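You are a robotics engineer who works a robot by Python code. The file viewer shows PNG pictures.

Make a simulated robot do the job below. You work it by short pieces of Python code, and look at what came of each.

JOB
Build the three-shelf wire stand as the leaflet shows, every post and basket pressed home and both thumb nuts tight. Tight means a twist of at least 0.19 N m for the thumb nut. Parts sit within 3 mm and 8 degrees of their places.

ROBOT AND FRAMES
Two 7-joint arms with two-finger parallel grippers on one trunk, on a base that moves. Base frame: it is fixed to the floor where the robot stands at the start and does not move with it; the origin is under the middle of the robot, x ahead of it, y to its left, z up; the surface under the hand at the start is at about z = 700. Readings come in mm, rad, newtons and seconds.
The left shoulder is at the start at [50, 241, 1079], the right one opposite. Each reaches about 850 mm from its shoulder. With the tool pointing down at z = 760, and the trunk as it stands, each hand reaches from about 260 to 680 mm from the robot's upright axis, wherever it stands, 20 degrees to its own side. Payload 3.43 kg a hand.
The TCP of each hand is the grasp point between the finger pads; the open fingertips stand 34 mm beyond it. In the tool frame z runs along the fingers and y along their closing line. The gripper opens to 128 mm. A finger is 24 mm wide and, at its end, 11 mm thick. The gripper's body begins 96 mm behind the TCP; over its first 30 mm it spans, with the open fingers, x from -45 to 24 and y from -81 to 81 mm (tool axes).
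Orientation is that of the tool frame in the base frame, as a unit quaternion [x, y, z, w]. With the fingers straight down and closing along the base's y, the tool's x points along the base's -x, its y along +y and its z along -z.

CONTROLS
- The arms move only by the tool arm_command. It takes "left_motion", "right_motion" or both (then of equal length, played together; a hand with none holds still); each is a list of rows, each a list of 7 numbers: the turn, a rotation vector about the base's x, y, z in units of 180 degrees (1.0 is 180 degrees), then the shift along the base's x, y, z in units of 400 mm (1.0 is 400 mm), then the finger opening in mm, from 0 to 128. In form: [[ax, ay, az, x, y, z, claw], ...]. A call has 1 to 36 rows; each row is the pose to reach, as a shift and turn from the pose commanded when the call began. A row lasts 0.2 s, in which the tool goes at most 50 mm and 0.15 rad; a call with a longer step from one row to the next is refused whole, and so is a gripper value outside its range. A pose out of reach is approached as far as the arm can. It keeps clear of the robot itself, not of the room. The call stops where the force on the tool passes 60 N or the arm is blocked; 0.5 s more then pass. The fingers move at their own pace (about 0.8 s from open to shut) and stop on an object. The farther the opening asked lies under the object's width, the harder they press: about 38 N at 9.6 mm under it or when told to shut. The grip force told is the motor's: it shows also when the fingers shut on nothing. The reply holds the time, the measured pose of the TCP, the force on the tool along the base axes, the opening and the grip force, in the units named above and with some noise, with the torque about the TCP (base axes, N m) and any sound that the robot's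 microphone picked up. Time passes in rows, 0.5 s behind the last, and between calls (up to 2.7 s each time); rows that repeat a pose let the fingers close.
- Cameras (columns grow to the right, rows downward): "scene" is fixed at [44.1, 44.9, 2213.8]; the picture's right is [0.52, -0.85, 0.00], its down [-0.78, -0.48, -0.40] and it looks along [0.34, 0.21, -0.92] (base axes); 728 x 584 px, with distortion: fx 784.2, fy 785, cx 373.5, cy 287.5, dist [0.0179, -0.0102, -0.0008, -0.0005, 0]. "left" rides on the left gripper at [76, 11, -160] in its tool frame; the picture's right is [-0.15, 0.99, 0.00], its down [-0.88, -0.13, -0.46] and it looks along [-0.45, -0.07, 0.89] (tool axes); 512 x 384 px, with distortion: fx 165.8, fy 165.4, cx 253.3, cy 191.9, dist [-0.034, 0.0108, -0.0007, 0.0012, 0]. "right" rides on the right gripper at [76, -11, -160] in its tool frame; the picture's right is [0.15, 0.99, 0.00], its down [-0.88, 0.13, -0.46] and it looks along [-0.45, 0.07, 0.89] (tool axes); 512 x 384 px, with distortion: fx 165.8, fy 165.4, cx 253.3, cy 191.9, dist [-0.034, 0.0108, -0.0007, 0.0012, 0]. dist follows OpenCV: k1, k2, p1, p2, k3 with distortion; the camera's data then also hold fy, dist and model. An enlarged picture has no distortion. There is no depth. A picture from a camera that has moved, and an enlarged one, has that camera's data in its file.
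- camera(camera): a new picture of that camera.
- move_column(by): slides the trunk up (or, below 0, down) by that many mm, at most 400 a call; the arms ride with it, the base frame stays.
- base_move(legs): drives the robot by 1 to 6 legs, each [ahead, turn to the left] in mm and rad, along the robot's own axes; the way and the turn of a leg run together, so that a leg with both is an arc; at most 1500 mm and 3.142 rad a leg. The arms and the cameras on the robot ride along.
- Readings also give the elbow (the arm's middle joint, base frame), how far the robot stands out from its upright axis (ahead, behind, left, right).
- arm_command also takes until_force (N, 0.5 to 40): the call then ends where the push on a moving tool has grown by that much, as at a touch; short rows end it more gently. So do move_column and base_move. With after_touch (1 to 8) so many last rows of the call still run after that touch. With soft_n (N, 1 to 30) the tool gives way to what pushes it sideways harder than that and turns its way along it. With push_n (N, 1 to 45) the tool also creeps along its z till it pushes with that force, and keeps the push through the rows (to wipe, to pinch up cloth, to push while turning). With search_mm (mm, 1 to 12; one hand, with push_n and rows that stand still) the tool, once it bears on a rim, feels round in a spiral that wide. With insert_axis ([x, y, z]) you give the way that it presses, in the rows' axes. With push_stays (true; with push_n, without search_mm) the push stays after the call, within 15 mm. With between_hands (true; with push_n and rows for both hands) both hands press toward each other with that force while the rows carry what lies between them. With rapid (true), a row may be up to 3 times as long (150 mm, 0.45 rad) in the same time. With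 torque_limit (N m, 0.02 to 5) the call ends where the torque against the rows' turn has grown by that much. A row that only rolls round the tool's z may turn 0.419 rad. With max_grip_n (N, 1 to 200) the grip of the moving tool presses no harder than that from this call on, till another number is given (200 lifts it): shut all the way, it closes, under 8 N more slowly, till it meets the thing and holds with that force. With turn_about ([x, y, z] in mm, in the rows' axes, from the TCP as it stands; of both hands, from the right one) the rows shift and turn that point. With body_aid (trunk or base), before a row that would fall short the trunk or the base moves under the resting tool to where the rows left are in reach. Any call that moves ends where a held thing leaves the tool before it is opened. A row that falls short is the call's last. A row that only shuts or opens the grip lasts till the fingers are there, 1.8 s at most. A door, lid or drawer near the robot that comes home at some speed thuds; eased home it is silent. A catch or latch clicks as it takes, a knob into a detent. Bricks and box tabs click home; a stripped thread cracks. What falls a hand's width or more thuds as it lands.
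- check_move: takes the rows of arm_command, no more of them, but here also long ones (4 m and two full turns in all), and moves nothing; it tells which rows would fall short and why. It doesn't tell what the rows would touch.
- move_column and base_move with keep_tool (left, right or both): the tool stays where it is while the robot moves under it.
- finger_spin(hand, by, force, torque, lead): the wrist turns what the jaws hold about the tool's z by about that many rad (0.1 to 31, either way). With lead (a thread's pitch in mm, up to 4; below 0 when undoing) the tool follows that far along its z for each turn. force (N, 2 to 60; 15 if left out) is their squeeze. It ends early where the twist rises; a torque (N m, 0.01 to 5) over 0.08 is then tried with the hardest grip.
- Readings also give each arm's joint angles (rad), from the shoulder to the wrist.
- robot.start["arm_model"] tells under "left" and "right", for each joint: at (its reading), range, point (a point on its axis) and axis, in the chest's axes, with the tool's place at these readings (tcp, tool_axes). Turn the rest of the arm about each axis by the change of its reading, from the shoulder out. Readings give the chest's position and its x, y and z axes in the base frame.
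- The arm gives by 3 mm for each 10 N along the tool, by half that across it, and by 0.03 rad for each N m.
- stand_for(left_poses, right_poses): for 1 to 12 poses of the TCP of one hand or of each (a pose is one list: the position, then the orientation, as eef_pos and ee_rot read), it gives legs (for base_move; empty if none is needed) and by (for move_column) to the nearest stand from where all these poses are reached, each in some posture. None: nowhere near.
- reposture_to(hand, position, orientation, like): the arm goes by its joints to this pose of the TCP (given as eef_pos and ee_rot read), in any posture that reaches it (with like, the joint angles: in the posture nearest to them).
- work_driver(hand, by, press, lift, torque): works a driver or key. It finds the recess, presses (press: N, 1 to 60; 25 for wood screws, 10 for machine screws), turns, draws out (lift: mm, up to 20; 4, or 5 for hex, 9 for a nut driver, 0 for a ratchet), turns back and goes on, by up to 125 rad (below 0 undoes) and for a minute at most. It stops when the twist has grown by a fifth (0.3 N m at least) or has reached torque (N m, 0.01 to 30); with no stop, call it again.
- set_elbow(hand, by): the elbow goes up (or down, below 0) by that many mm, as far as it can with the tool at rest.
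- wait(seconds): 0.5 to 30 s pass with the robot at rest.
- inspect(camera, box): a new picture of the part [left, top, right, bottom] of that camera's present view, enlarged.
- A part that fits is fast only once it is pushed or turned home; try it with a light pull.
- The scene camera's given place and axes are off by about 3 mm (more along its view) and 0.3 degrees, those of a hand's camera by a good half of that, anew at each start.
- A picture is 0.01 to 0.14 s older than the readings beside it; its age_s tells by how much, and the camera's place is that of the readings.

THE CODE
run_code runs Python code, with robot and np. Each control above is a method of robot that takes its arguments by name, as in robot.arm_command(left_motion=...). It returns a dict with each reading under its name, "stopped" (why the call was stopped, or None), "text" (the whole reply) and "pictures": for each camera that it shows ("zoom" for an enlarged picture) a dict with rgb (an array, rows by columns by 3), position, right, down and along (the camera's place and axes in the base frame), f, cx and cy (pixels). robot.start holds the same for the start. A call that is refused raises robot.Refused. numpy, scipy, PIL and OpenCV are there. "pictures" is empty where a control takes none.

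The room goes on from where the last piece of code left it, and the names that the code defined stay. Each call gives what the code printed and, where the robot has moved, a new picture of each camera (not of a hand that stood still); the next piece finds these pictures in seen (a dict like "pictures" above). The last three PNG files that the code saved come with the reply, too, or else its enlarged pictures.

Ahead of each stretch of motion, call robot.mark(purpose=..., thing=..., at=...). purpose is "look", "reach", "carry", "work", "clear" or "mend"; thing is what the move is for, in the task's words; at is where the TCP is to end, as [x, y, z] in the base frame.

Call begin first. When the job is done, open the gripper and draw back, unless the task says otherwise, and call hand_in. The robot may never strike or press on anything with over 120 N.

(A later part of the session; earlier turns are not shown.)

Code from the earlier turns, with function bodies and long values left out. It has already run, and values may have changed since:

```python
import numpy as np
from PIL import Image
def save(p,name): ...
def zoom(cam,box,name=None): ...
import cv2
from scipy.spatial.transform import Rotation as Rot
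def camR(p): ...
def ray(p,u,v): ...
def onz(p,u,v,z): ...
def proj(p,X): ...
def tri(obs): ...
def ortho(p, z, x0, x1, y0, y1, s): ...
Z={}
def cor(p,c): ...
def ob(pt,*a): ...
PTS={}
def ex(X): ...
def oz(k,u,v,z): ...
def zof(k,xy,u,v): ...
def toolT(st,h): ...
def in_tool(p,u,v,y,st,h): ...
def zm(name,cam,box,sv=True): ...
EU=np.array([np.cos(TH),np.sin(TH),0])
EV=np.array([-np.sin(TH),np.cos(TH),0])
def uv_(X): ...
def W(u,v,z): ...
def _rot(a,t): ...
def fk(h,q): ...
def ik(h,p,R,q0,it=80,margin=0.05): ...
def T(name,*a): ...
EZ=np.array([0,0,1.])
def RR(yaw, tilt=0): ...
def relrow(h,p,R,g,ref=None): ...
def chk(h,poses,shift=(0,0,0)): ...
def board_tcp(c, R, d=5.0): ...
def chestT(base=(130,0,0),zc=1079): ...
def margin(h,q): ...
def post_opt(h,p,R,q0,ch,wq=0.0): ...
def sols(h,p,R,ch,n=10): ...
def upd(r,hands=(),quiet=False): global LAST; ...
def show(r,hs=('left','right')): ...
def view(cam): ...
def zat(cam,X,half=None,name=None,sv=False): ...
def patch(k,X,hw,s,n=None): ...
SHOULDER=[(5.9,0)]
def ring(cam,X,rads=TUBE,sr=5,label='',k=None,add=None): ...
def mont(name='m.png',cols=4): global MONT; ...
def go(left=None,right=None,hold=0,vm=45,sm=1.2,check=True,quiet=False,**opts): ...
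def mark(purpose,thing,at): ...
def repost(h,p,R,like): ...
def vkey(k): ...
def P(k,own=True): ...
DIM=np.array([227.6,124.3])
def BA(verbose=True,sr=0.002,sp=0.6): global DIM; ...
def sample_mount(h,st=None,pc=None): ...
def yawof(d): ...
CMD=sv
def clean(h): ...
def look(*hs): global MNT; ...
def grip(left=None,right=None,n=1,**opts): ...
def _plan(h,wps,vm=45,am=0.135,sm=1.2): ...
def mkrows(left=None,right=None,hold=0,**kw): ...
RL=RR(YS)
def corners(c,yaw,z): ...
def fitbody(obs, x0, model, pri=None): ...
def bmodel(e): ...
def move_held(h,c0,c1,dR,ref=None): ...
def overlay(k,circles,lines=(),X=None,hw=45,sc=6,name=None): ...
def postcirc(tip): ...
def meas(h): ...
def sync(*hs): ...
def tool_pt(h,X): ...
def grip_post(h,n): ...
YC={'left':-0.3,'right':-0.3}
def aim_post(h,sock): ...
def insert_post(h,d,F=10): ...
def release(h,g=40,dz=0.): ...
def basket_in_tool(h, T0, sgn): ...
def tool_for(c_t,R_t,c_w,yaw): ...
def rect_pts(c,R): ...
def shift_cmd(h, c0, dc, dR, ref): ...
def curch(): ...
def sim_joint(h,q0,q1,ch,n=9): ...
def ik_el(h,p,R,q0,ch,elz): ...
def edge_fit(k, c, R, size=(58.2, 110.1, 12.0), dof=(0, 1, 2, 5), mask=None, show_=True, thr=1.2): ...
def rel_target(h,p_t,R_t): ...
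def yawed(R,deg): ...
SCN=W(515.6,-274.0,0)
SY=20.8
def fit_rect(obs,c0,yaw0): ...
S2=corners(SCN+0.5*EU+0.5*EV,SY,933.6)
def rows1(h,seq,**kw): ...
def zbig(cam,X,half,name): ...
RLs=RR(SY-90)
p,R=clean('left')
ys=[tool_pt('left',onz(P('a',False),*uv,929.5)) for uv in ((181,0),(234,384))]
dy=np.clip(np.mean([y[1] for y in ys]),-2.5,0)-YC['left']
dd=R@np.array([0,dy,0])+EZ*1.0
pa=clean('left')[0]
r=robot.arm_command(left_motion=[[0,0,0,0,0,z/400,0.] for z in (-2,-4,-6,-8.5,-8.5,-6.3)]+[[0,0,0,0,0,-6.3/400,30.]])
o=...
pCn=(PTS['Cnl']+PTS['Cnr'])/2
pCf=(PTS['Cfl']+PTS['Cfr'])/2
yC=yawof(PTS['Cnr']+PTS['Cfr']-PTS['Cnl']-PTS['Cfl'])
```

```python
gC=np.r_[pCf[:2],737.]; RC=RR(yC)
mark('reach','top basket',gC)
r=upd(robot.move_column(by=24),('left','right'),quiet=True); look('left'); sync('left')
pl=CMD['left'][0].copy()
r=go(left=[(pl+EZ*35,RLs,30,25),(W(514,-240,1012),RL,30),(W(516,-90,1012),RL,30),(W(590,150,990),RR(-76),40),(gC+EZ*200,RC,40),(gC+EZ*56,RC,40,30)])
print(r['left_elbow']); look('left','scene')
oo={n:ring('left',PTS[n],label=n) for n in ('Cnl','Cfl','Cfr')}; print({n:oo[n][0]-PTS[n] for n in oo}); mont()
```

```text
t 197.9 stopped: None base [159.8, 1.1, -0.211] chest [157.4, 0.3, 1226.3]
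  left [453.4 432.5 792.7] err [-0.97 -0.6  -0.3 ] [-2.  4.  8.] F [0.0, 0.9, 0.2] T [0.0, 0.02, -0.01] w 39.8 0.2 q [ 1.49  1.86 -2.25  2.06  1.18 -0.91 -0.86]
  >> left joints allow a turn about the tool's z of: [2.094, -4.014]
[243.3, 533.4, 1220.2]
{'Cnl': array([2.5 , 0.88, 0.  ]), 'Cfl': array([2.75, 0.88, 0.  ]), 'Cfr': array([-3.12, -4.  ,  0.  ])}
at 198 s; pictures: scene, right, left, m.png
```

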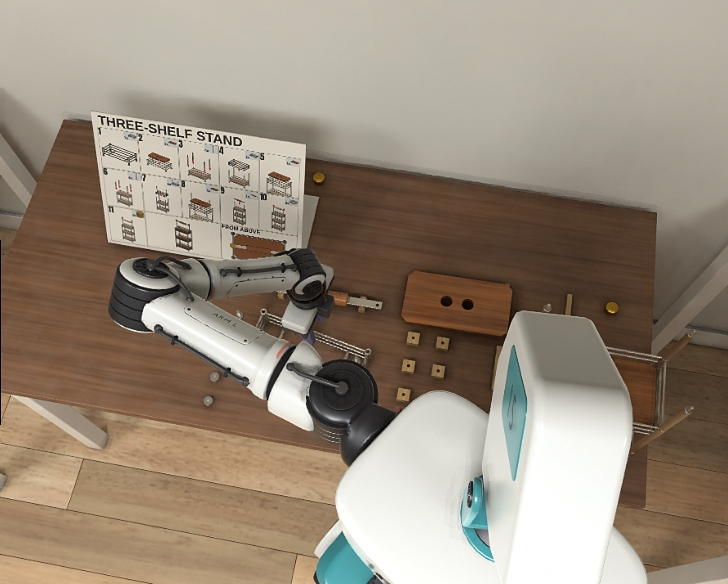

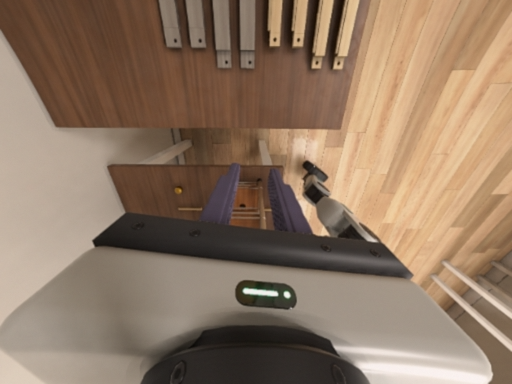

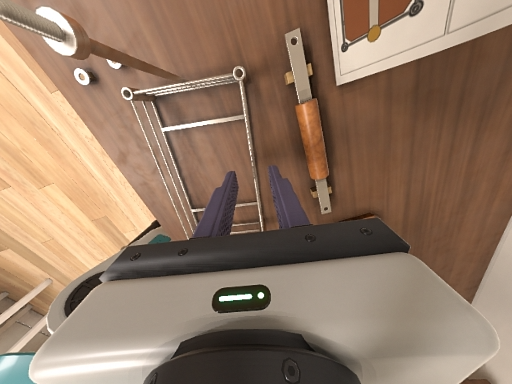

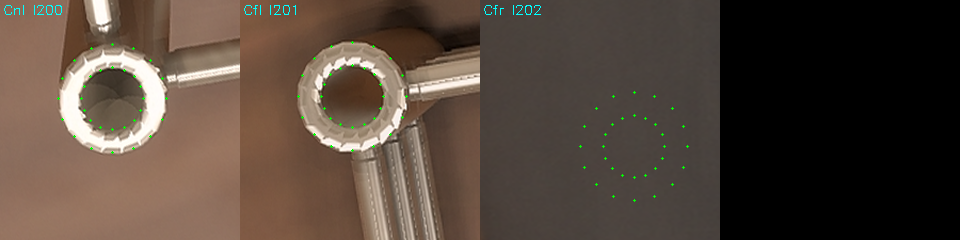

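```python
off=(oo['Cnl'][0]-PTS['Cnl']+oo['Cfl'][0]-PTS['Cfl'])/2
pg,Rg=rel_target('left',gC+off+RC@np.array([0,-YC['left'],0]),RC)
r=go(left=[(pg+EZ*42,Rg,40,12),(pg+EZ*9,Rg,40,18)])
r=go(left=[(pg,Rg,40,4)],until_force=5)
r=grip(left=0)
look('left','scene')
oo=[ring('left',PTS[n]+off,label=n) for n in ('Cfl','Cnl')]; TC0=[tool_pt('left',o[0]) for o in oo]; print(TC0)
P2={}
for n in ('fl','fr','nr'):
    X=S2[n]+EZ*116.2-EU*2; o=ring('scene',X,SHOULDER,label='P2'+n,sr=4); P2[n]=o; print(n,uv_(o[0]))
mont(cols=5)
```

```text
t 199.3 stopped: None base [159.8, 1.1, -0.211] chest [159.3, -0.3, 1231.9]
  left [454.4 434.1 745.3] err [-2.11  0.74  0.65] [-3.  1.  9.] F [0.2, 0.3, 0.0] T [-0.04, 0.02, 0.02] w 39.8 0.1 q [ 1.34  1.66 -2.32  1.92  1.13 -0.67 -0.73]
  >> left joints allow a turn about the tool's z of: [2.269, -3.665]
t 201.1 stopped: None base [159.9, 1.1, -0.211] chest [159.4, -0.3, 1231.8]
  left [456.2 433.7 735.7] err [-0.31  0.34  0.05] [-3.  1.  9.] F [-0.1, 0.4, 0.2] T [-0.01, 0.02, 0.01] w 39.8 0.0 q [ 1.32  1.63 -2.33  1.89  1.13 -0.63 -0.71]
  >> left joints allow a turn about the tool's z of: [2.269, -3.665]
t 202.1 stopped: None base [159.8, 1.1, -0.211] chest [159.3, -0.3, 1231.8]
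  left [456.2 434.7 736.2] err [-0.31  1.34  0.55] [-3. -2.  5.] F [-2.3, -1.3, -0.5] T [-0.02, -0.08, 0.04] w 3.6 37.7 q [ 1.32  1.63 -2.33  1.9   1.12 -0.63 -0.71]
  >> left joints allow a turn about the tool's z of: [2.269, -3.665]
[array([112.79,   0.19, -11.68]), array([ 112.71, -123.96,  -11.65])]
fl [ 577.55 -161.91]
fr [ 573.77 -388.02]
nr [ 449.81 -386.24]
at 202 s; pictures: scene, left, m.png
```

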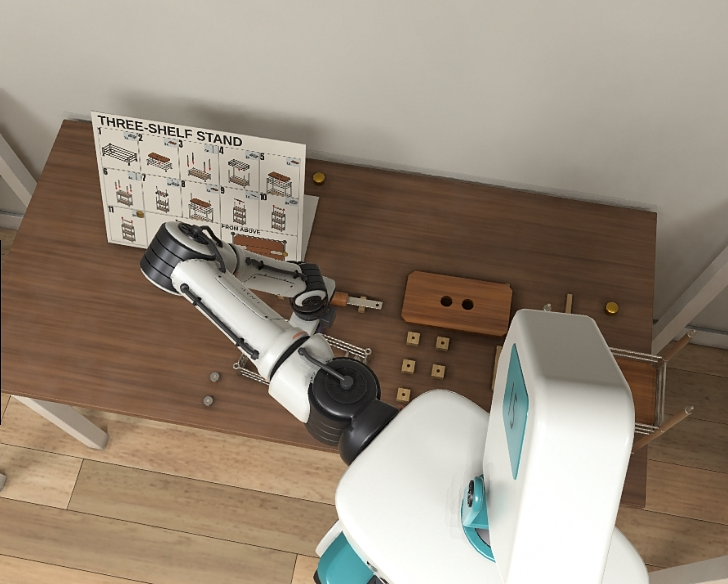

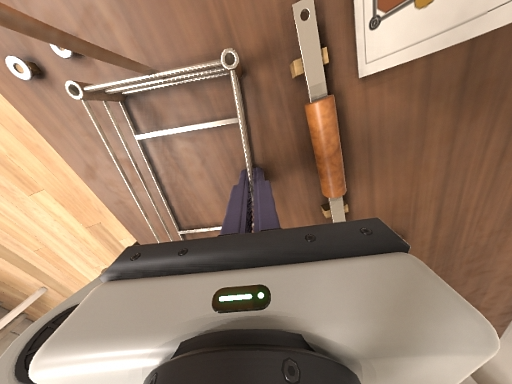

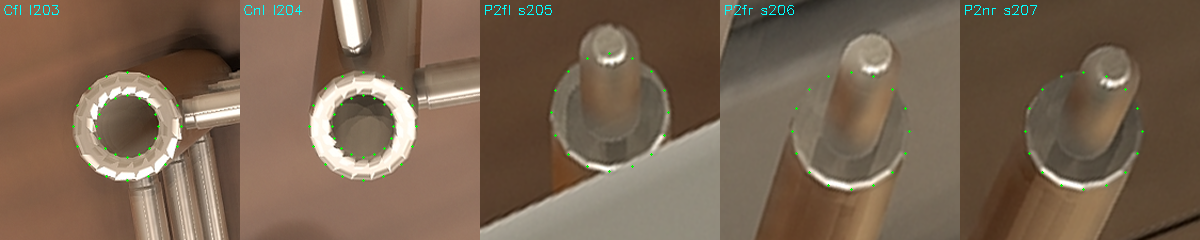

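```python
SCN=W(513.7,-274.1,0); SY=20.37; ZP2=1049.8
sync('left'); p0=CMD['left'][0].copy(); RC2=RR(SY-90)
pe=SCN+62*EU+EZ*1114
mark('carry','top basket',pe-EZ*26)
L=[(p0+EZ*45,RC,0,22),(W(665,170,880),RR(-76),0,40),(W(690,10,1080),RC2,0,40),(W(670,-20,1130),RC2,0,35),(pe+EZ*18+EV*30+EU*10,RC2,0,35),(pe+EZ*14,RC2,0,20)]
r=go(left=L); print(r['left_elbow'])
look('left','scene'); cC,RCt=basket_in_tool('left',TC0,+1); print(cC); MONT=[]
```

```text
t 207.5 stopped: None base [159.9, 1.1, -0.211] chest [159.6, -0.4, 1232.0]
  left [ 635.8  -47.9 1128.3] err [-0.14 -1.65  0.3 ] [ 4. -5. -0.] F [-1.1, -0.6, -4.6] T [0.12, -0.31, -0.02] w 3.7 38.3 q [ 1.87  0.31 -1.57  1.44  1.84 -1.7   0.14]
  >> left joints allow a turn about the tool's z of: [3.142, -2.967]
[555.6, 238.2, 1321.1]
sag,turn (mrad) [ 2.57 -4.91] res [-0.1 -0.  -0.  -0.1 -0.2  0. ]
[ -0.5  -61.74 -11.82]
at 207 s; pictures: scene, left, 659_zoom.png, 660_zoom.png
```

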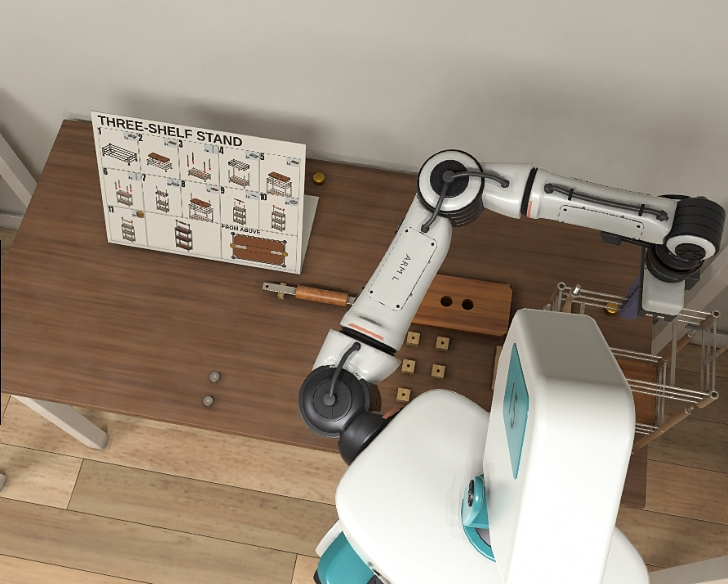

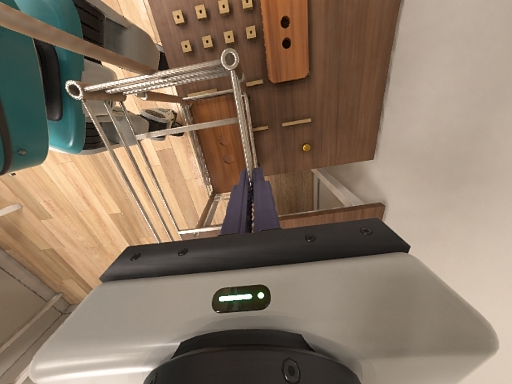

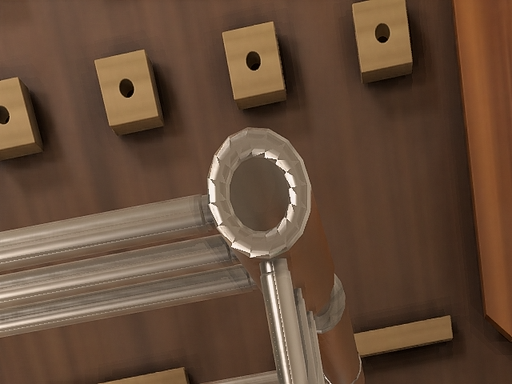

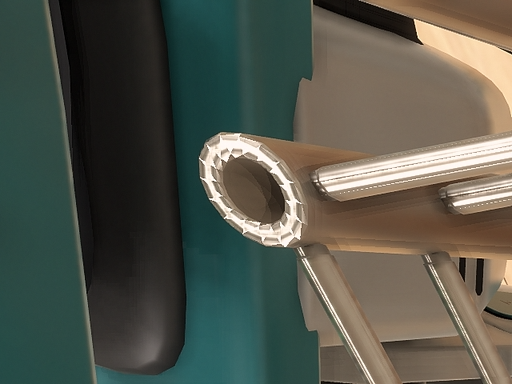

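```python
p,R=clean('left'); Bw=rect_pts(p+R@cC,R@RCt@np.diag([-1,-1,1])); Pw=corners(SCN,SY,ZP2); Sw=corners(SCN,SY,933.6)
ob_b=[];ob_s=[]
for c,n in (('scene','fl'),('scene','fr'),('scene','nr')):
    o=ring(c,Bw[n],label='C'+n,sr=5); ob_b.append((n,)+o[1:]); print('C',c,n,uv_(o[0]-Bw[n]))
for c,n,X,rd in (('scene','fl',Pw,SHOULDER),('scene','fr',Pw,SHOULDER),('scene','nr',Pw,SHOULDER),('left','fl',Pw,SHOULDER),('left','nl',Pw,SHOULDER),('left','fl',Sw,[(6.2,0)]),('left','nl',Sw,[(6.2,0)]),('left','nr',Sw,[(6.2,0)]),('left','nr',Pw,SHOULDER)):
    o=ring(c,X[n],rd,label='P'+n,sr=4); ob_s.append((X[n],)+o[1:]); print('P',c,n,X[n][2],uv_(o[0]-X[n]))
mont(cols=6); print({n:(uv_(Bw[n]-Pw[n]),Bw[n][2].round(1)) for n in Bw})
```

```text
C scene fl [-0.09 -2.65]
C scene fr [-1.54 -1.55]
C scene nr [-1.57 -1.27]
P scene fl 1049.8 [-0.05 -0.12]
P scene fr 1049.8 [-0.1   0.44]
P scene nr 1049.8 [0.21 0.19]
P left fl 1049.8 [-3.12 -1.47]
P left nl 1049.8 [0.21 2.6 ]
P left fl 933.6 [0.56 1.79]
P left nl 933.6 [0.19 2.21]
P left nr 933.6 [1.19 2.35]
P left nr 1049.8 [0.83 3.16]
{'nl': (array([-0.85, -0.83]), np.float64(1139.6)), 'nr': (array([-0.32, -0.84]), np.float64(1140.4)), 'fr': (array([-0.32, -0.55]), np.float64(1140.9)), 'fl': (array([-0.84, -0.54]), np.float64(1140.1))}
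at 207 s; pictures: m.png
```

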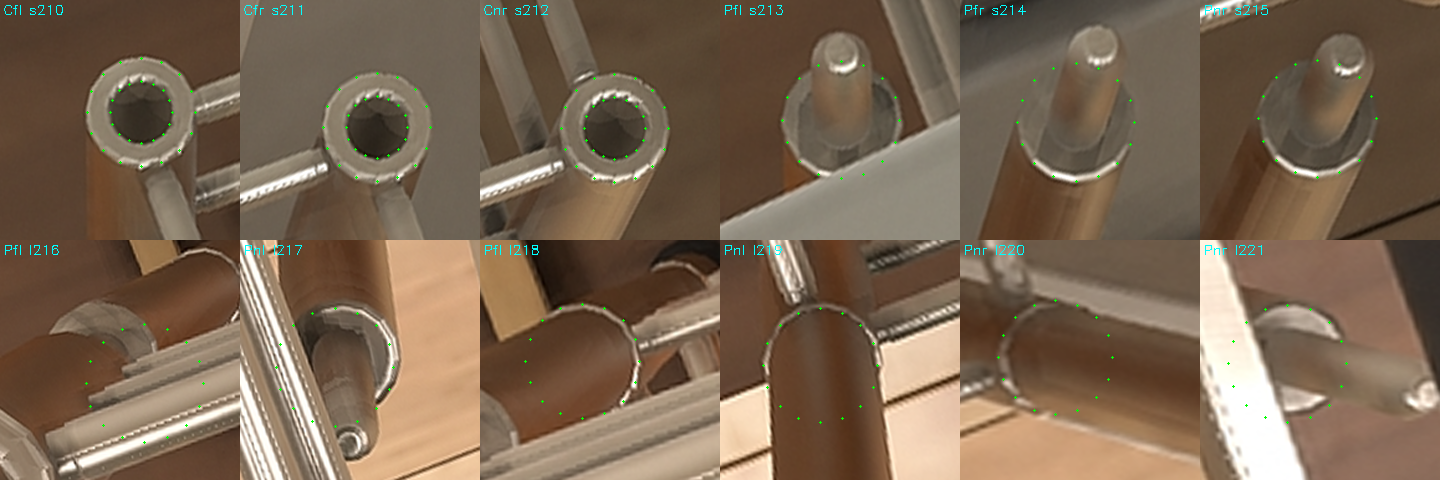

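```python
c0=p+R@cC; dR=Rot.from_rotvec(EZ*0.002+EU*0.002+EV*0.002).as_matrix()
p1,R1=shift_cmd('left',c0,1.4*EU+2.85*EV,dR,(p,R))
mark('work','top basket',p1-EZ*40.4)
r=go(left=[(p1-EZ*20,R1,0,5),(p1-EZ*33,R1,0,4),(p1-EZ*45,R1,0,2.5)],until_force=16)
look('left','scene'); print(clean('left')[0]-p)
zbig('left',Pw['nl'],22,'a'); zbig('left',Pw['nr'],22,'b'); zm('c','scene',[640,305,728,440]);
```

```text
t 210.4 stopped: None base [159.8, 1.1, -0.211] chest [157.4, -0.2, 1231.2]
  left [ 636.4  -44.7 1086. ] err [ 0.26 -1.74  3.12] [-3. -1.  1.] F [-1.8, -2.9, 1.4] T [-0.1, -0.4, 0.04] w 3.7 37.9 q [ 1.81  0.33 -1.62  1.49  1.8  -1.62  0.15]
  >> left joints allow a turn about the tool's z of: [3.142, -3.316]
  >> heard: snap
[  0.6    3.46 -41.8 ]
at 210 s; pictures: scene, left, a.png, b.png, c.png
```

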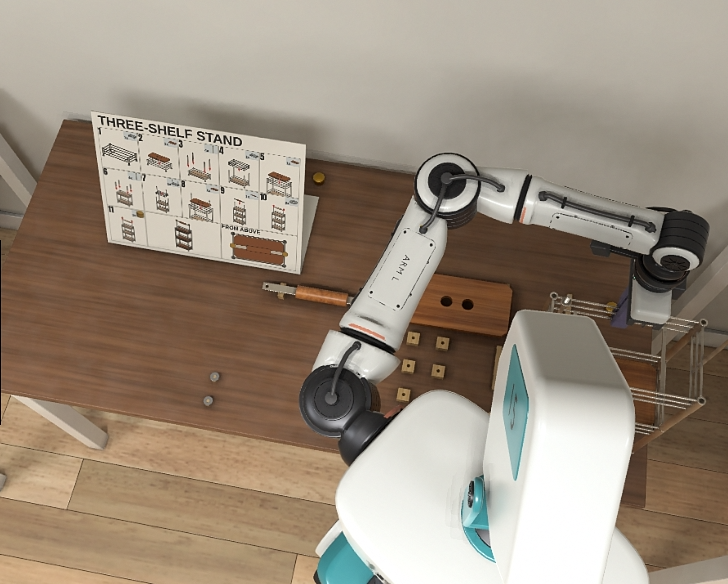

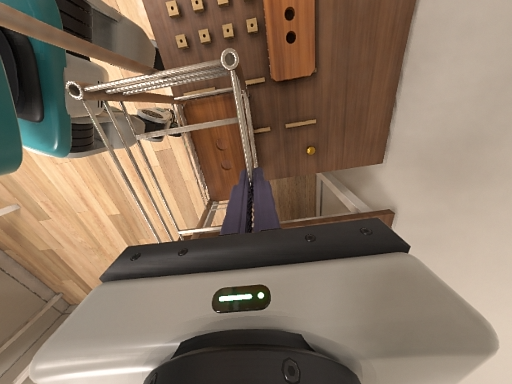

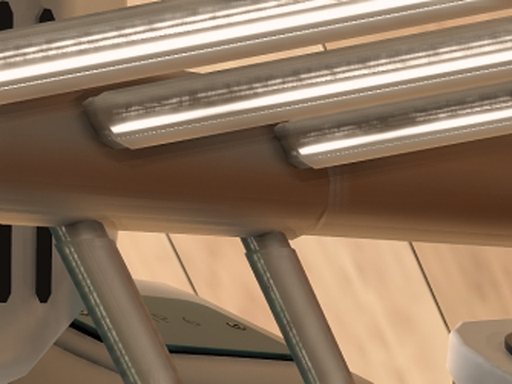

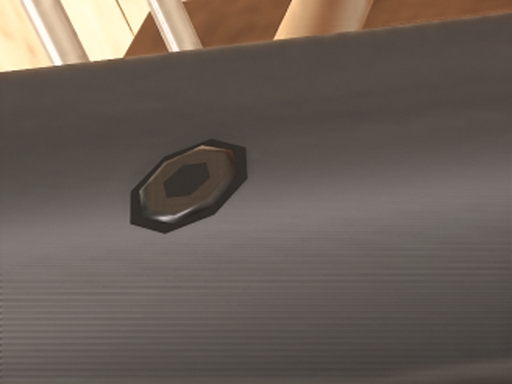

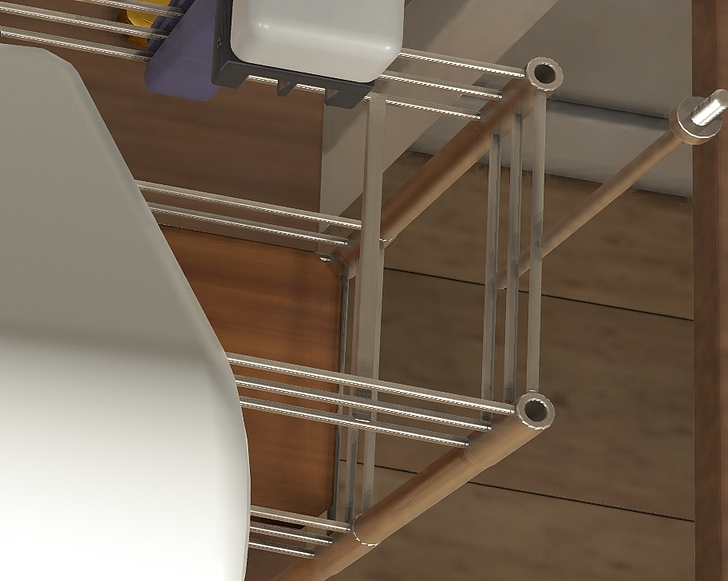

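```python
for n in ('B2hl','B2hr'): print(PTS[n],uv_(PTS[n]))
c2=(PTS['B2hl']+PTS['B2hr'])/2; e2=PTS['B2hl']-PTS['B2hr']; y2=yawof(e2)-90; roll=np.radians(-2.0); print(c2,y2,np.degrees(np.arcsin(e2[2]/np.linalg.norm(e2))))
for tl in (-30,):
    R2=RR(y2,tl); p2=board_tcp(c2,R2,5.0)
    Rq=RR(SY,tl); pq=board_tcp(SCN+EZ*1065.5,Rq,5.0)
    print(chk('left',[(W(650,-250,1150),RC2),(W(720,-40,1100),RR(-30,-12)),(p2+EZ*120,R2),(p2+EZ*25,R2),(p2,R2),(p2+EZ*200,R2),(pq+EU*90+EV*240+EZ*75,Rq),(pq+EU*90+EZ*70,Rq),(pq+EZ*62,Rq),(pq,Rq)]))
    ch=curch(); print(np.linalg.norm(p2-236*R2[:,2]-(ch[0]+ch[1]@np.array([50,241.1,0]))))
```

```text
[661.88 247.33 712.11] [706.51  -9.99]
[677.78 206.33 713.82] [706.43 -53.97]
[669.83 226.83 712.96] 21.20443243594218 -2.229431127177118
every row is in reach
602.3834840910812
at 210 s; pictures: scene
```

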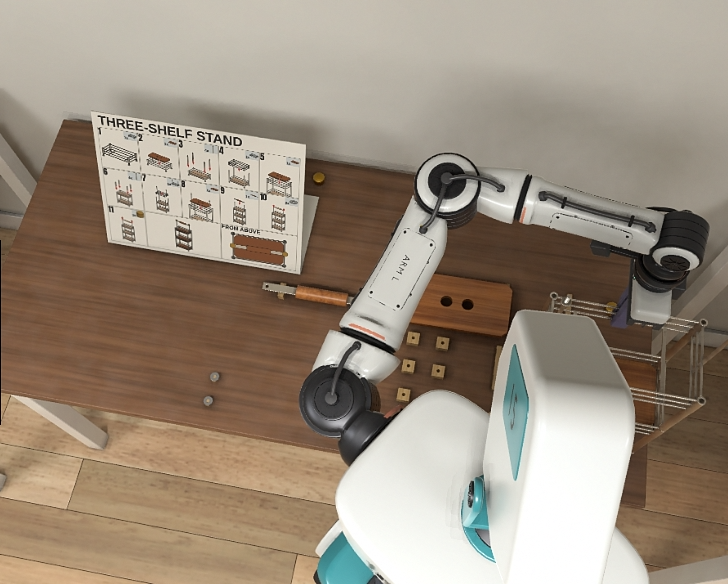

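```python
R2=Rot.from_rotvec(EU*np.radians(-2.1)).as_matrix()@RR(y2,-30); p2=board_tcp(c2,R2,5.0)
mark('clear','top basket',W(650,-250,1150))
r=robot.arm_command(left_motion=[[0,0,0,0,0,2.5/400,32.]]*2); upd(r,quiet=True); CMD['left'][2]=32; print([l for l in r['text'].split('\n') if 'heard' in l]); look('left'); sync('left')
pl=CMD['left'][0].copy()
mark('reach','third board',p2)
r=go(left=[(pl+EZ*62,RC2,32,25),(W(660,-240,1155),RR(-62),32),(W(720,-60,1080),RR(-15,-14),32),(p2+EZ*170,R2,32),(p2+EZ*95,R2,32,30)])
r=upd(robot.move_column(by=-70),('left','right'))
look('left','scene'); sync('left')
zm('lb','left',[160,112,360,262]); Image.fromarray(cv2.resize(Z['lb']['rgb'].astype(np.uint8),None,fx=2,fy=2,interpolation=cv2.INTER_CUBIC)).save('lb.png')
```

```text
[]
t 215.8 stopped: None base [159.9, 1.1, -0.211] chest [156.5, -0.0, 1232.1]
  left [677.1 230.8 834.9] err [-1.02 -0.84 -3.48] [-5. -1. -3.] F [0.6, -0.3, 0.1] T [0.0, -0.03, -0.02] w 31.8 0.0 q [ 1.31  0.74 -1.79  0.92  2.04 -1.51  0.65]
  >> left joints allow a turn about the tool's z of: [3.665, -2.443]
t 217.2 stopped: None base [159.8, 1.1, -0.211] chest [155.5, 0.3, 1162.6]
  left [677.4 233.3 766.9] err [0. 0. 0.] [0. 0. 0.] F [0.2, 0.1, -0.4] T [0.04, 0.05, -0.03] w 31.8 0.1 q [ 1.32  0.74 -1.82  0.92  2.05 -1.5   0.65]
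  right [ 641.8 -341.3 1033.2] err [0. 0. 0.] [0. 0. 0.] F [0.2, -0.2, 1.2] T [-0.01, -0.03, -0.02] w 36.1 0.0 q [ 1.85  0.63 -1.69  1.32  1.78 -1.67 -1.32]
at 217 s; pictures: scene, right, left, lb.png
```

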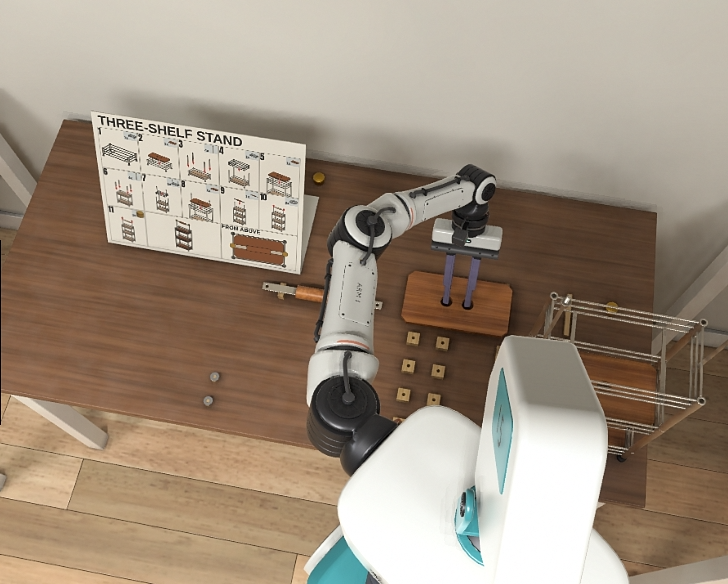

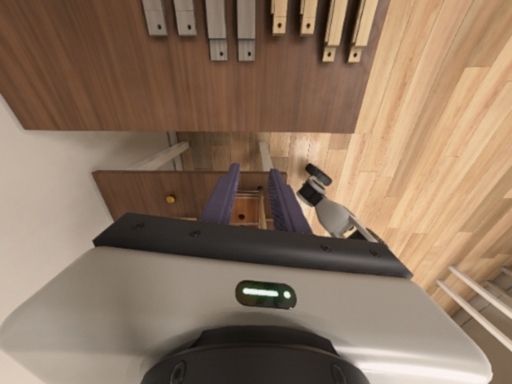

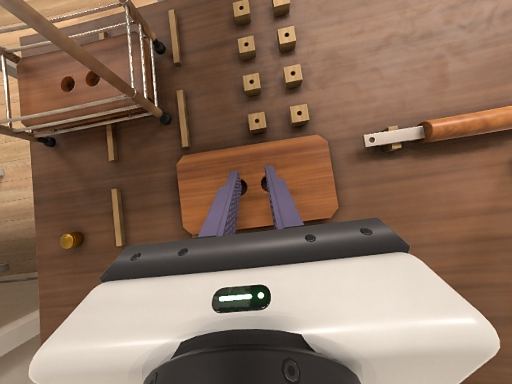

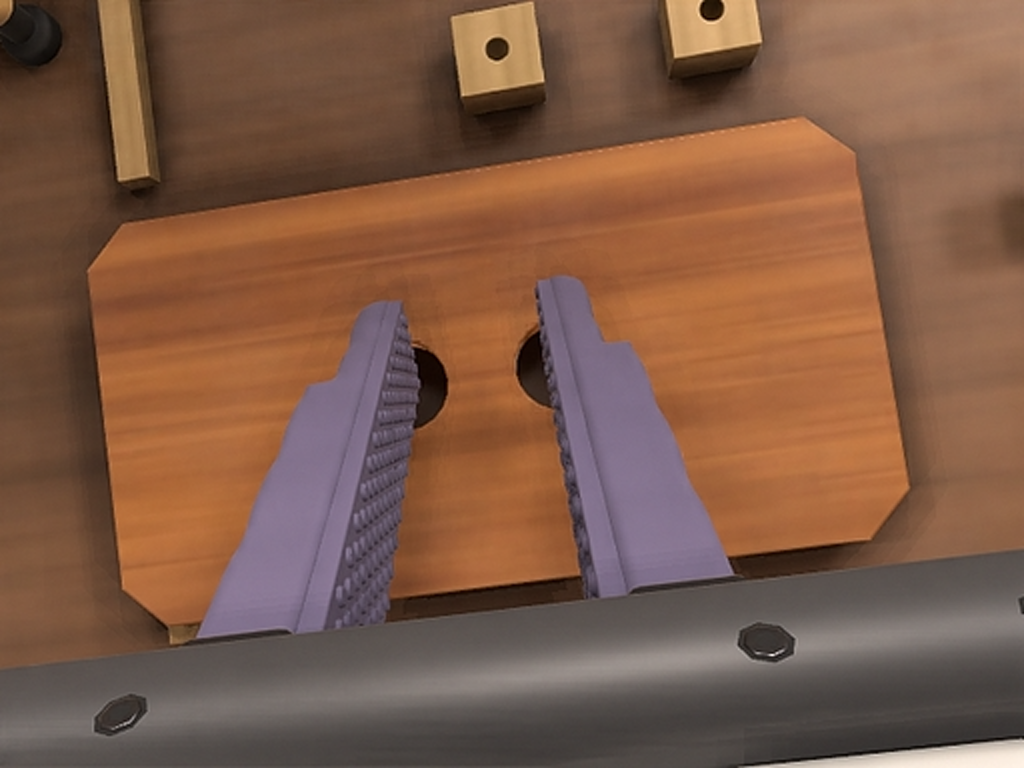

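```python
def fit_board(pts,c0,yaw0,k='lb'):
    x=fitbody([(k,n,u/2-.25,v/2-.25) for n,(u,v) in pts.items()],np.r_[c0,0,0,np.radians(yaw0),58.4,109.5,12.2,11],bmodel,lambda x:(x[6:]-[58.4,109.5,12.2,11])/[.2,.1,.2,1])
    print(uv_(x[:3]),x[2],Rot.from_rotvec(x[3:6]).as_euler('ZYX',degrees=True),x[6:]); return x
x=fit_board({'nrL':(123,225),'nrS':(87,271),'frS':(122,588),'frL':(168,624),'flL':(871,540),'flS':(910,488),'nlS':(855,154),'nlL':(805,117)},c2,21.2)
yb=Rot.from_rotvec(x[3:6]).as_euler('ZYX',degrees=True)[0]
R2=Rot.from_rotvec(EU*np.radians(-2.1)).as_matrix()@RR(yb,-30)
pt,Rt=rel_target('left',board_tcp(x[:3],R2,5.2),R2); print(pt-CMD['left'][0])
assert np.abs((pt-CMD['left'][0])-[0,0,-23]).max()<6
r=go(left=[(pt+EZ*10,Rt,32,5),(pt,Rt,32,4)],until_force=5)
r=grip(left=14)
mark('carry','third board',pq)
r=go(left=[(pt+EZ*25,Rt,14,10)])
```

```text
res [ 0.2 -0.7  0.4 -0.1  0.1  0.   0.1  1.  -0.3  0.  -0.1  0.4  0.4 -0.5 -0.7 -0.1 -0.9  0.3 -0.1  0. ]
[706.75 -33.  ] 713.1400160425346 [21.12  0.06 -2.03] [ 58.21 109.53  12.17  11.  ]
[ -0.27  -1.94 -23.19]
t 219.4 stopped: None base [159.9, 1.1, -0.211] chest [155.7, 0.3, 1162.5]
  left [676.2 230.2 743.7] err [-1.8  -0.89  0.16] [-1. -0.  6.] F [-0.3, -0.4, 0.1] T [0.0, 0.01, 0.01] w 31.8 0.0 q [ 1.27  0.7  -1.81  0.85  2.05 -1.48  0.62]
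  >> left joints allow a turn about the tool's z of: [3.665, -2.443]
t 220.2 stopped: None base [159.9, 1.1, -0.211] chest [155.8, 0.3, 1162.5]
  left [676.2 230.2 743.8] err [-1.8  -0.89  0.26] [-1. -0.  6.] F [0.3, 0.3, 0.0] T [-0.01, -0.03, 0.03] w 18.4 17.9 q [ 1.27  0.7  -1.81  0.85  2.05 -1.48  0.62]
  >> left joints allow a turn about the tool's z of: [3.665, -2.443]
t 221.3 stopped: None base [159.9, 1.1, -0.211] chest [155.8, 0.4, 1162.5]
  left [676.9 231.2 771.1] err [-1.1   0.11  2.56] [-1. -0.  6.] F [0.5, -1.1, -1.6] T [0.02, 0.01, 0.05] w 18.4 18.1 q [ 1.32  0.74 -1.8   0.93  2.04 -1.51  0.67]
  >> left joints allow a turn about the tool's z of: [3.665, -2.443]
at 221 s; pictures: scene, left
```

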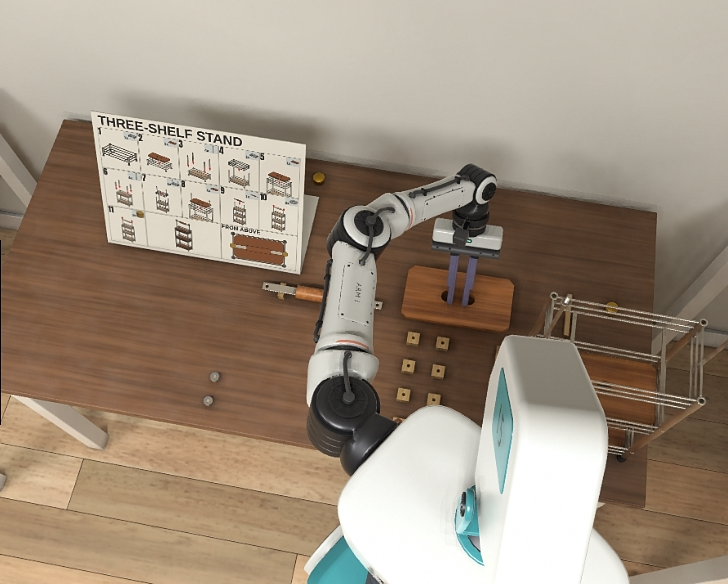

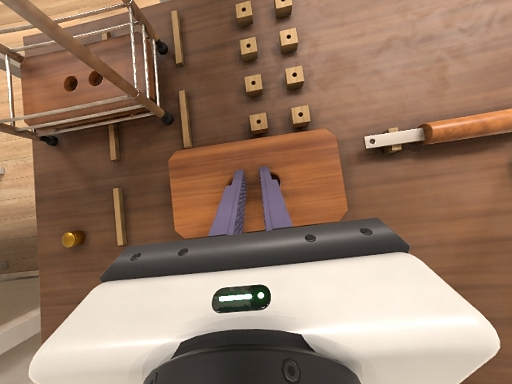

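```python
r=upd(robot.move_column(by=66),('left','right'),quiet=True); look('left'); sync('left')
Rq=RR(SY,-30); bt=lambda u,v,z: board_tcp(W(u,v,z),Rq,5.2)
r=go(left=[(bt(690,-45,1000),Rq,14,35),(bt(660,-80,1138),Rq,14,35),(bt(625,-250,1138),Rq,14,30),(bt(605,-274,1130),Rq,14,18)],vm=35)
look('left','scene')
zm('lb','left',[150,45,370,250]); Image.fromarray(cv2.resize(Z['lb']['rgb'].astype(np.uint8),None,fx=2,fy=2,interpolation=cv2.INTER_CUBIC)).save('lb.png')
```

```text
t 226.8 stopped: None base [159.8, 1.1, -0.211] chest [157.7, 0.8, 1229.5]
  left [ 671.5  -33.4 1160.3] err [-0.71 -1.23  0.06] [2. 5. 4.] F [0.3, 0.3, -1.3] T [-0.01, -0.04, -0.01] w 18.4 18.0 q [ 1.84  0.17 -1.66  0.72  2.28 -1.95  1.26]
  >> left joints allow a turn about the tool's z of: [4.189, -1.92]
at 227 s; pictures: scene, right, left, lb.png
```

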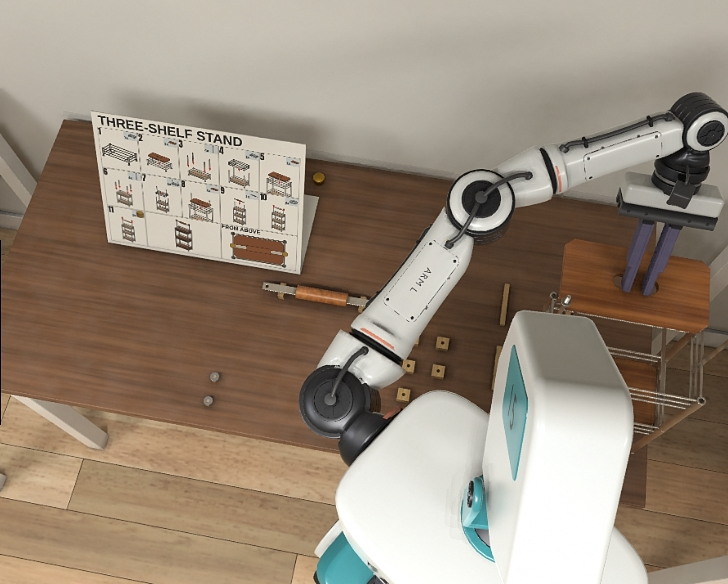

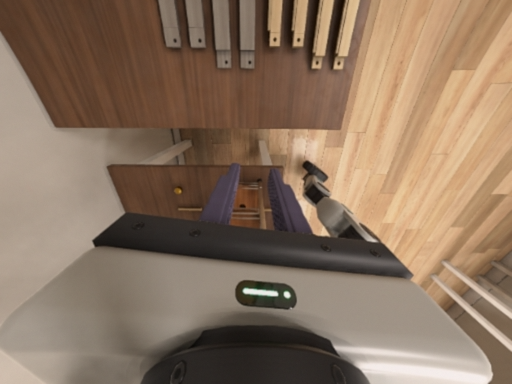

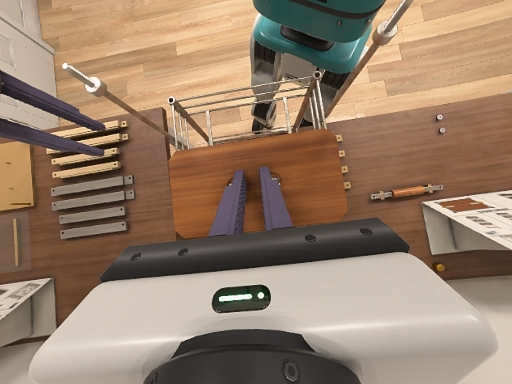

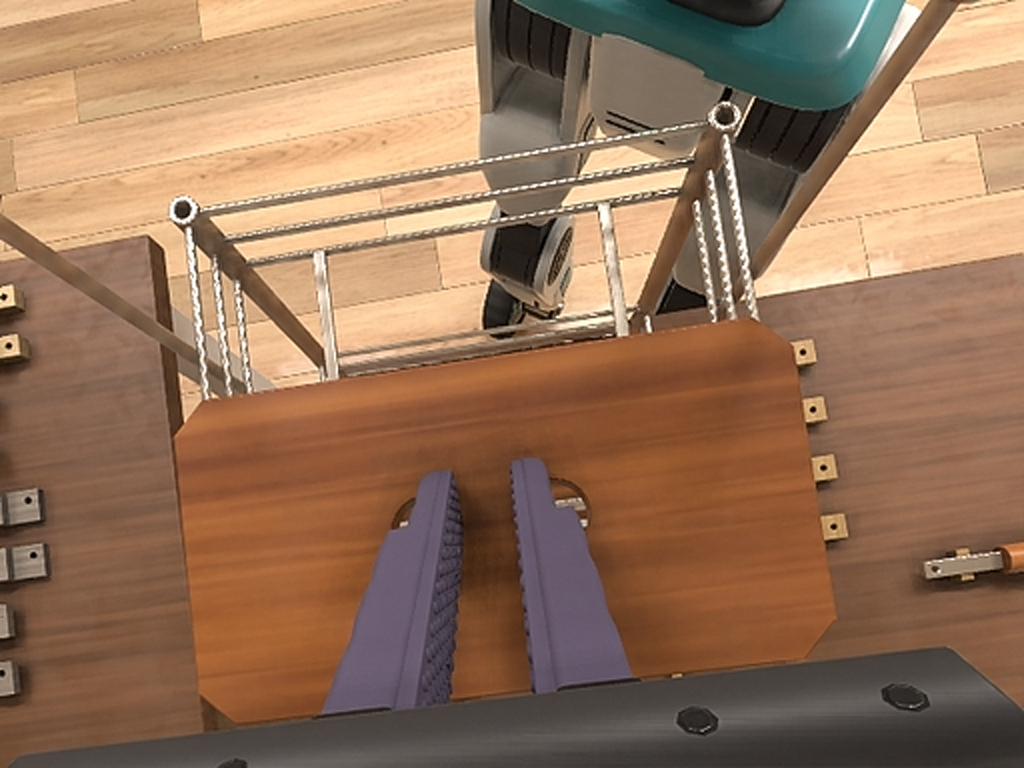

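```python
x=fit_board({'nrL':(203,401),'nrS':(173,436),'frS':(200,694),'frL':(237,724),'flL':(803,660),'flS':(836,618),'nlS':(794,347),'nlL':(752,319)},W(605,-274,1130),SY)
S3=corners(SCN,SY,1099.6); oo={n:ring('left',S3[n],label=n,sr=5) for n in ('nl','nr')}; print({n:uv_(oo[n][0]-S3[n]) for n in oo})
eu=np.array([np.cos(np.radians(SY)),np.sin(np.radians(SY)),0]); ev=np.array([-eu[1],eu[0],0])
COL=[(7,0)]
oc={s:ring('left',SCN+ev*s*117+EZ*1219,COL,label='col',sr=5) for s in (1,-1)}; print({s:uv_(oc[s][0]) for s in oc})
o=ring('scene',S3['nr'],label='nr'); print(uv_(o[0]-S3['nr'])); o=ring('scene',S3['fl'],label='fl'); print(uv_(o[0]-S3['fl']))
o=ring('scene',SCN+ev*117+EZ*1219,COL,label='col'); print(uv_(o[0]))
mont(cols=7)
a,b=oo['nl'][0],oo['nr'][0]; print(np.linalg.norm(a-b),yawof(a-b)-90,uv_((a+b)/2+eu*DIM[1]/2))
```

```text
res [-0.  -0.9  0.4  0.6 -0.  -0.  -0.   0.4  0.2 -0.1 -0.3  0.4 -0.1  0.2 -0.  -0.6 -0.3  0.1 -0.1  0. ]
[ 604.45 -273.69] 1128.8828888116132 [20.22  0.67 -0.25] [ 58.33 109.51  12.18  11.  ]
{'nl': array([0.81, 0.36]), 'nr': array([1.08, 1.73])}
{1: array([ 515.85, -156.81]), -1: array([ 512.55, -388.83])}
[ 0.47 -0.18]
[ 0.07 -0.16]
[ 516.26 -158.85]
225.30707732095732 20.4321118768912 [ 514.64 -273.06]
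at 227 s; pictures: m.png
```

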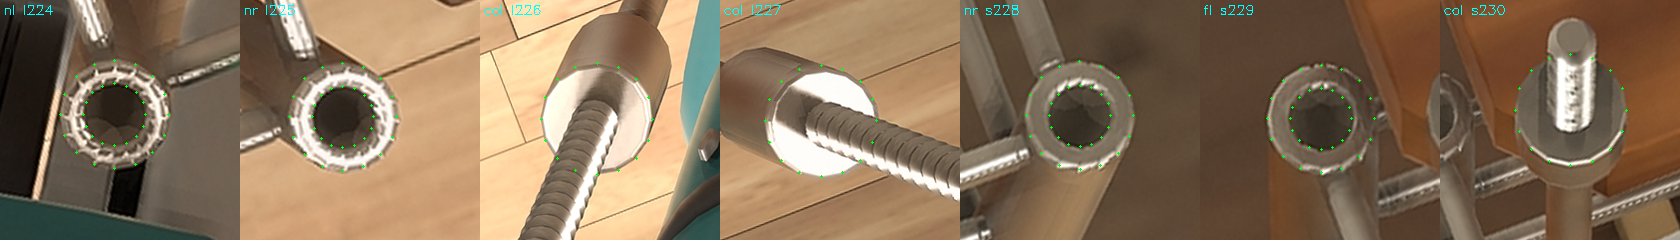

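```python
ref=clean('left'); cs=W(514.5,-273.0,0); dR=Rot.from_rotvec(EZ*np.radians(0.22)-EV*np.radians(0.5)).as_matrix()
pa_,R1=shift_cmd('left',x[:3],cs+eu*78+EZ*1127-x[:3],dR,ref)
pb_,R1=shift_cmd('left',x[:3],cs+EZ*1120-x[:3],dR,ref)
r=go(left=[(pa_,R1,14,8),(pb_,R1,14,14)])
look('left')
oo={n:ring('left',S3[n],label=n,sr=4) for n in S3}; print({n:uv_(oo[n][0]-S3[n]) for n in oo}); mont()
zm('lb','left',[160,112,360,262]); Image.fromarray(cv2.resize(Z['lb']['rgb'].astype(np.uint8),None,fx=2,fy=2,interpolation=cv2.INTER_CUBIC)).save('lb.png')
```

```text
t 228.9 stopped: None base [159.9, 1.1, -0.211] chest [158.6, 0.6, 1229.3]
  left [ 586.9  -65.  1152.1] err [-0.99 -0.74  0.66] [ 4.  6. -1.] F [0.2, 0.7, -1.2] T [-0.06, -0.02, 0.01] w 18.4 17.9 q [ 1.86  0.3  -1.63  1.22  2.35 -1.72  1.57]
  >> left joints allow a turn about the tool's z of: [4.712, -1.745]
{'nl': array([-0.69, -0.4 ]), 'nr': array([-0.01,  1.35]), 'fr': array([-1.06,  1.75]), 'fl': array([-1.55, -0.2 ])}
at 229 s; pictures: scene, left, m.png, lb.png
```

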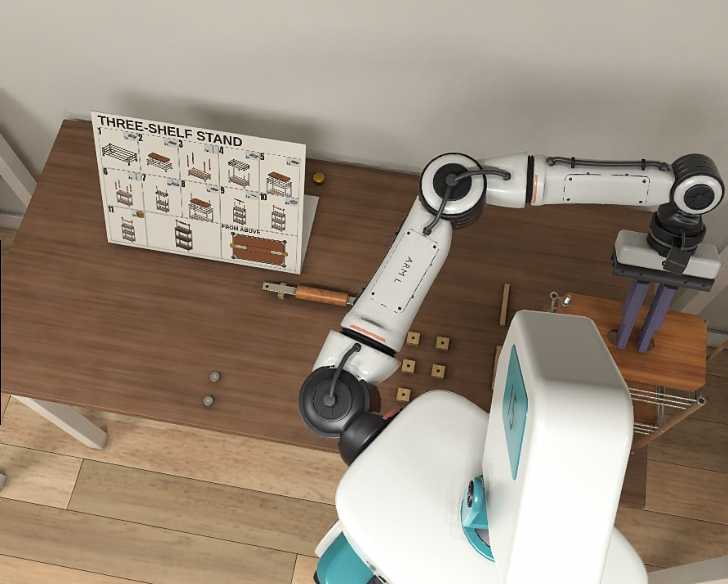

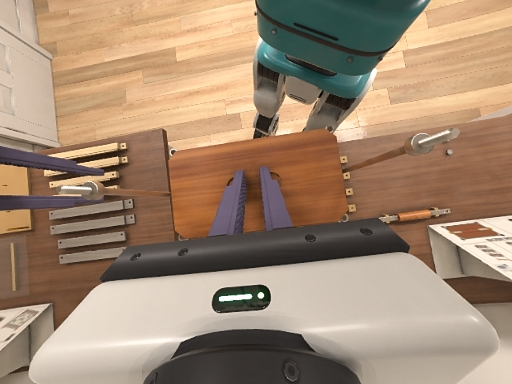

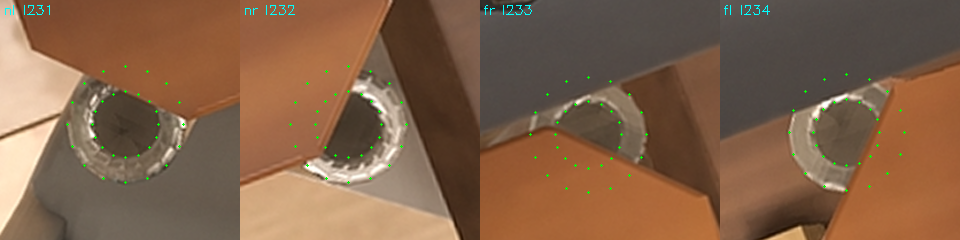

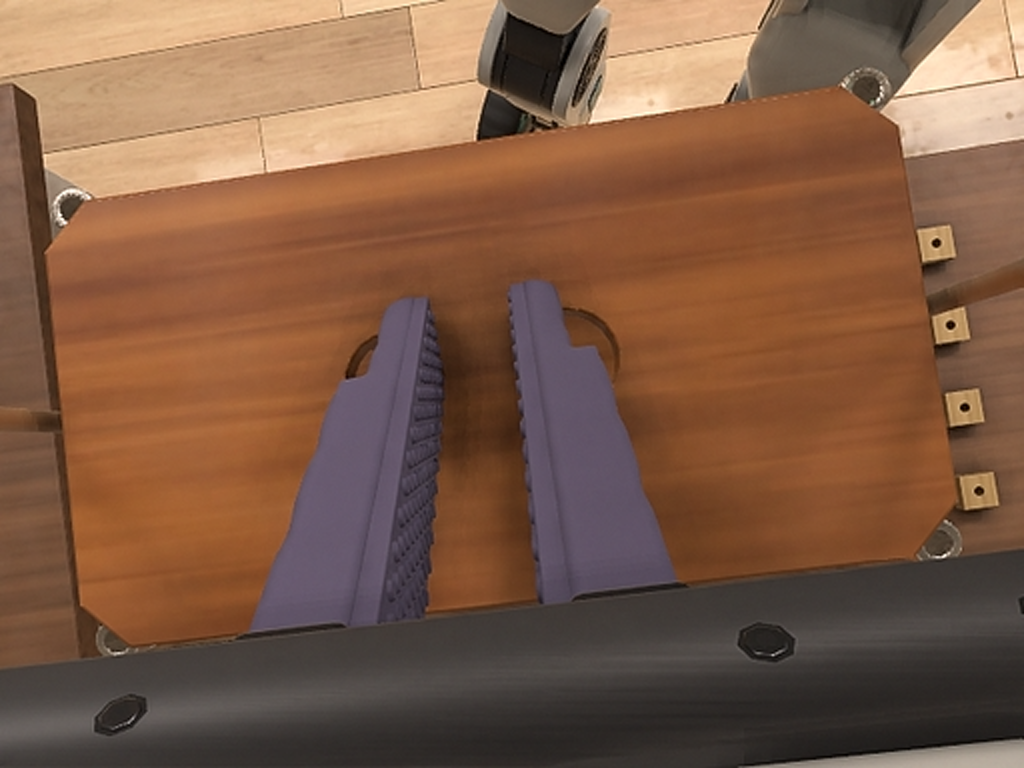

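```python
cs,ys=fit_rect([(n,)+oo[n][1:] for n in oo],SCN+EZ*1099,SY); print(uv_(cs),cs[2],ys)
x=fit_board({'nrL':(86,200),'nrS':(45,252),'frS':(80,604),'frL':(131,647),'flL':(914,558),'flS':(956,503),'nlS':(897,126),'nlL':(842,85)},W(514,-274,1120),SY)
oc={s:ring('left',SCN+ev*s*116.5+EZ*(cs[2]+119.4),COL,label='col',sr=5) for s in (1,-1)}; print({s:uv_(oc[s][0]) for s in oc}); mont()
ref=clean('left'); dc=cs-x[:3]; dc[2]=0; dy=ys-Rot.from_rotvec(x[3:6]).as_euler('ZYX',degrees=True)[0]; print(dc,dy)
assert np.linalg.norm(dc)<3.5
p1,R1=shift_cmd('left',x[:3],dc,Rot.from_rotvec(EZ*np.radians(dy)).as_matrix(),ref); dz=x[2]-(cs[2]-34.5); print(dz)
r=go(left=[(p1-EZ*7,R1,14,4.5),(p1-EZ*(dz+4),R1,14,5)],until_force=4)
look('left'); print(clean('left')[0]-ref[0])
```

```text
rect res [-0.1  0.4  0.1 -0.1 -0.2  0.1  0.3 -0.3]
[ 512.69 -273.56] 1097.7348873506137 20.508333347742013
res [-0.3 -0.1  0.4 -0.2  0.2  0.3 -0.2 -0.  -0.6  0.3  0.5 -0.5  0.7 -0.1 -0.7  0.3 -0.1  0.  -0.4  0. ]
[ 515.1  -274.17] 1120.38625781902 [20.31 -0.2   0.37] [ 58.38 109.5   12.13  11.  ]
{1: array([ 514.35, -156.33]), -1: array([ 510.88, -390.89])}
[-2.46 -0.31  0.  ] 0.20195751336059686
57.15137046840641
t 232.3 stopped: stopped in row 14 (left hand): the force on the tool changed by as much as was asked; the commanded pose now lies on the row's line, as far along as the tool got base [159.8, 1.1, -0.211] chest [157.5, -0.9, 1228.2]
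  left [ 585.2  -64.2 1095.6] err [0. 0. 0.] [0. 0. 0.] F [0.5, -0.2, -1.0] T [-0.06, -0.03, 0.03] w 18.4 18.3 q [ 1.79  0.33 -1.68  1.3   2.29 -1.61  1.55]
  >> left joints allow a turn about the tool's z of: [4.712, -1.745]
  >> stopped in row 14 (left hand): the force on the tool changed by as much as was asked; the commanded pose now lies on the row's line, as far along as the tool got
[ -2.56   1.58 -55.78]
at 232 s; pictures: scene, left, m.png
```

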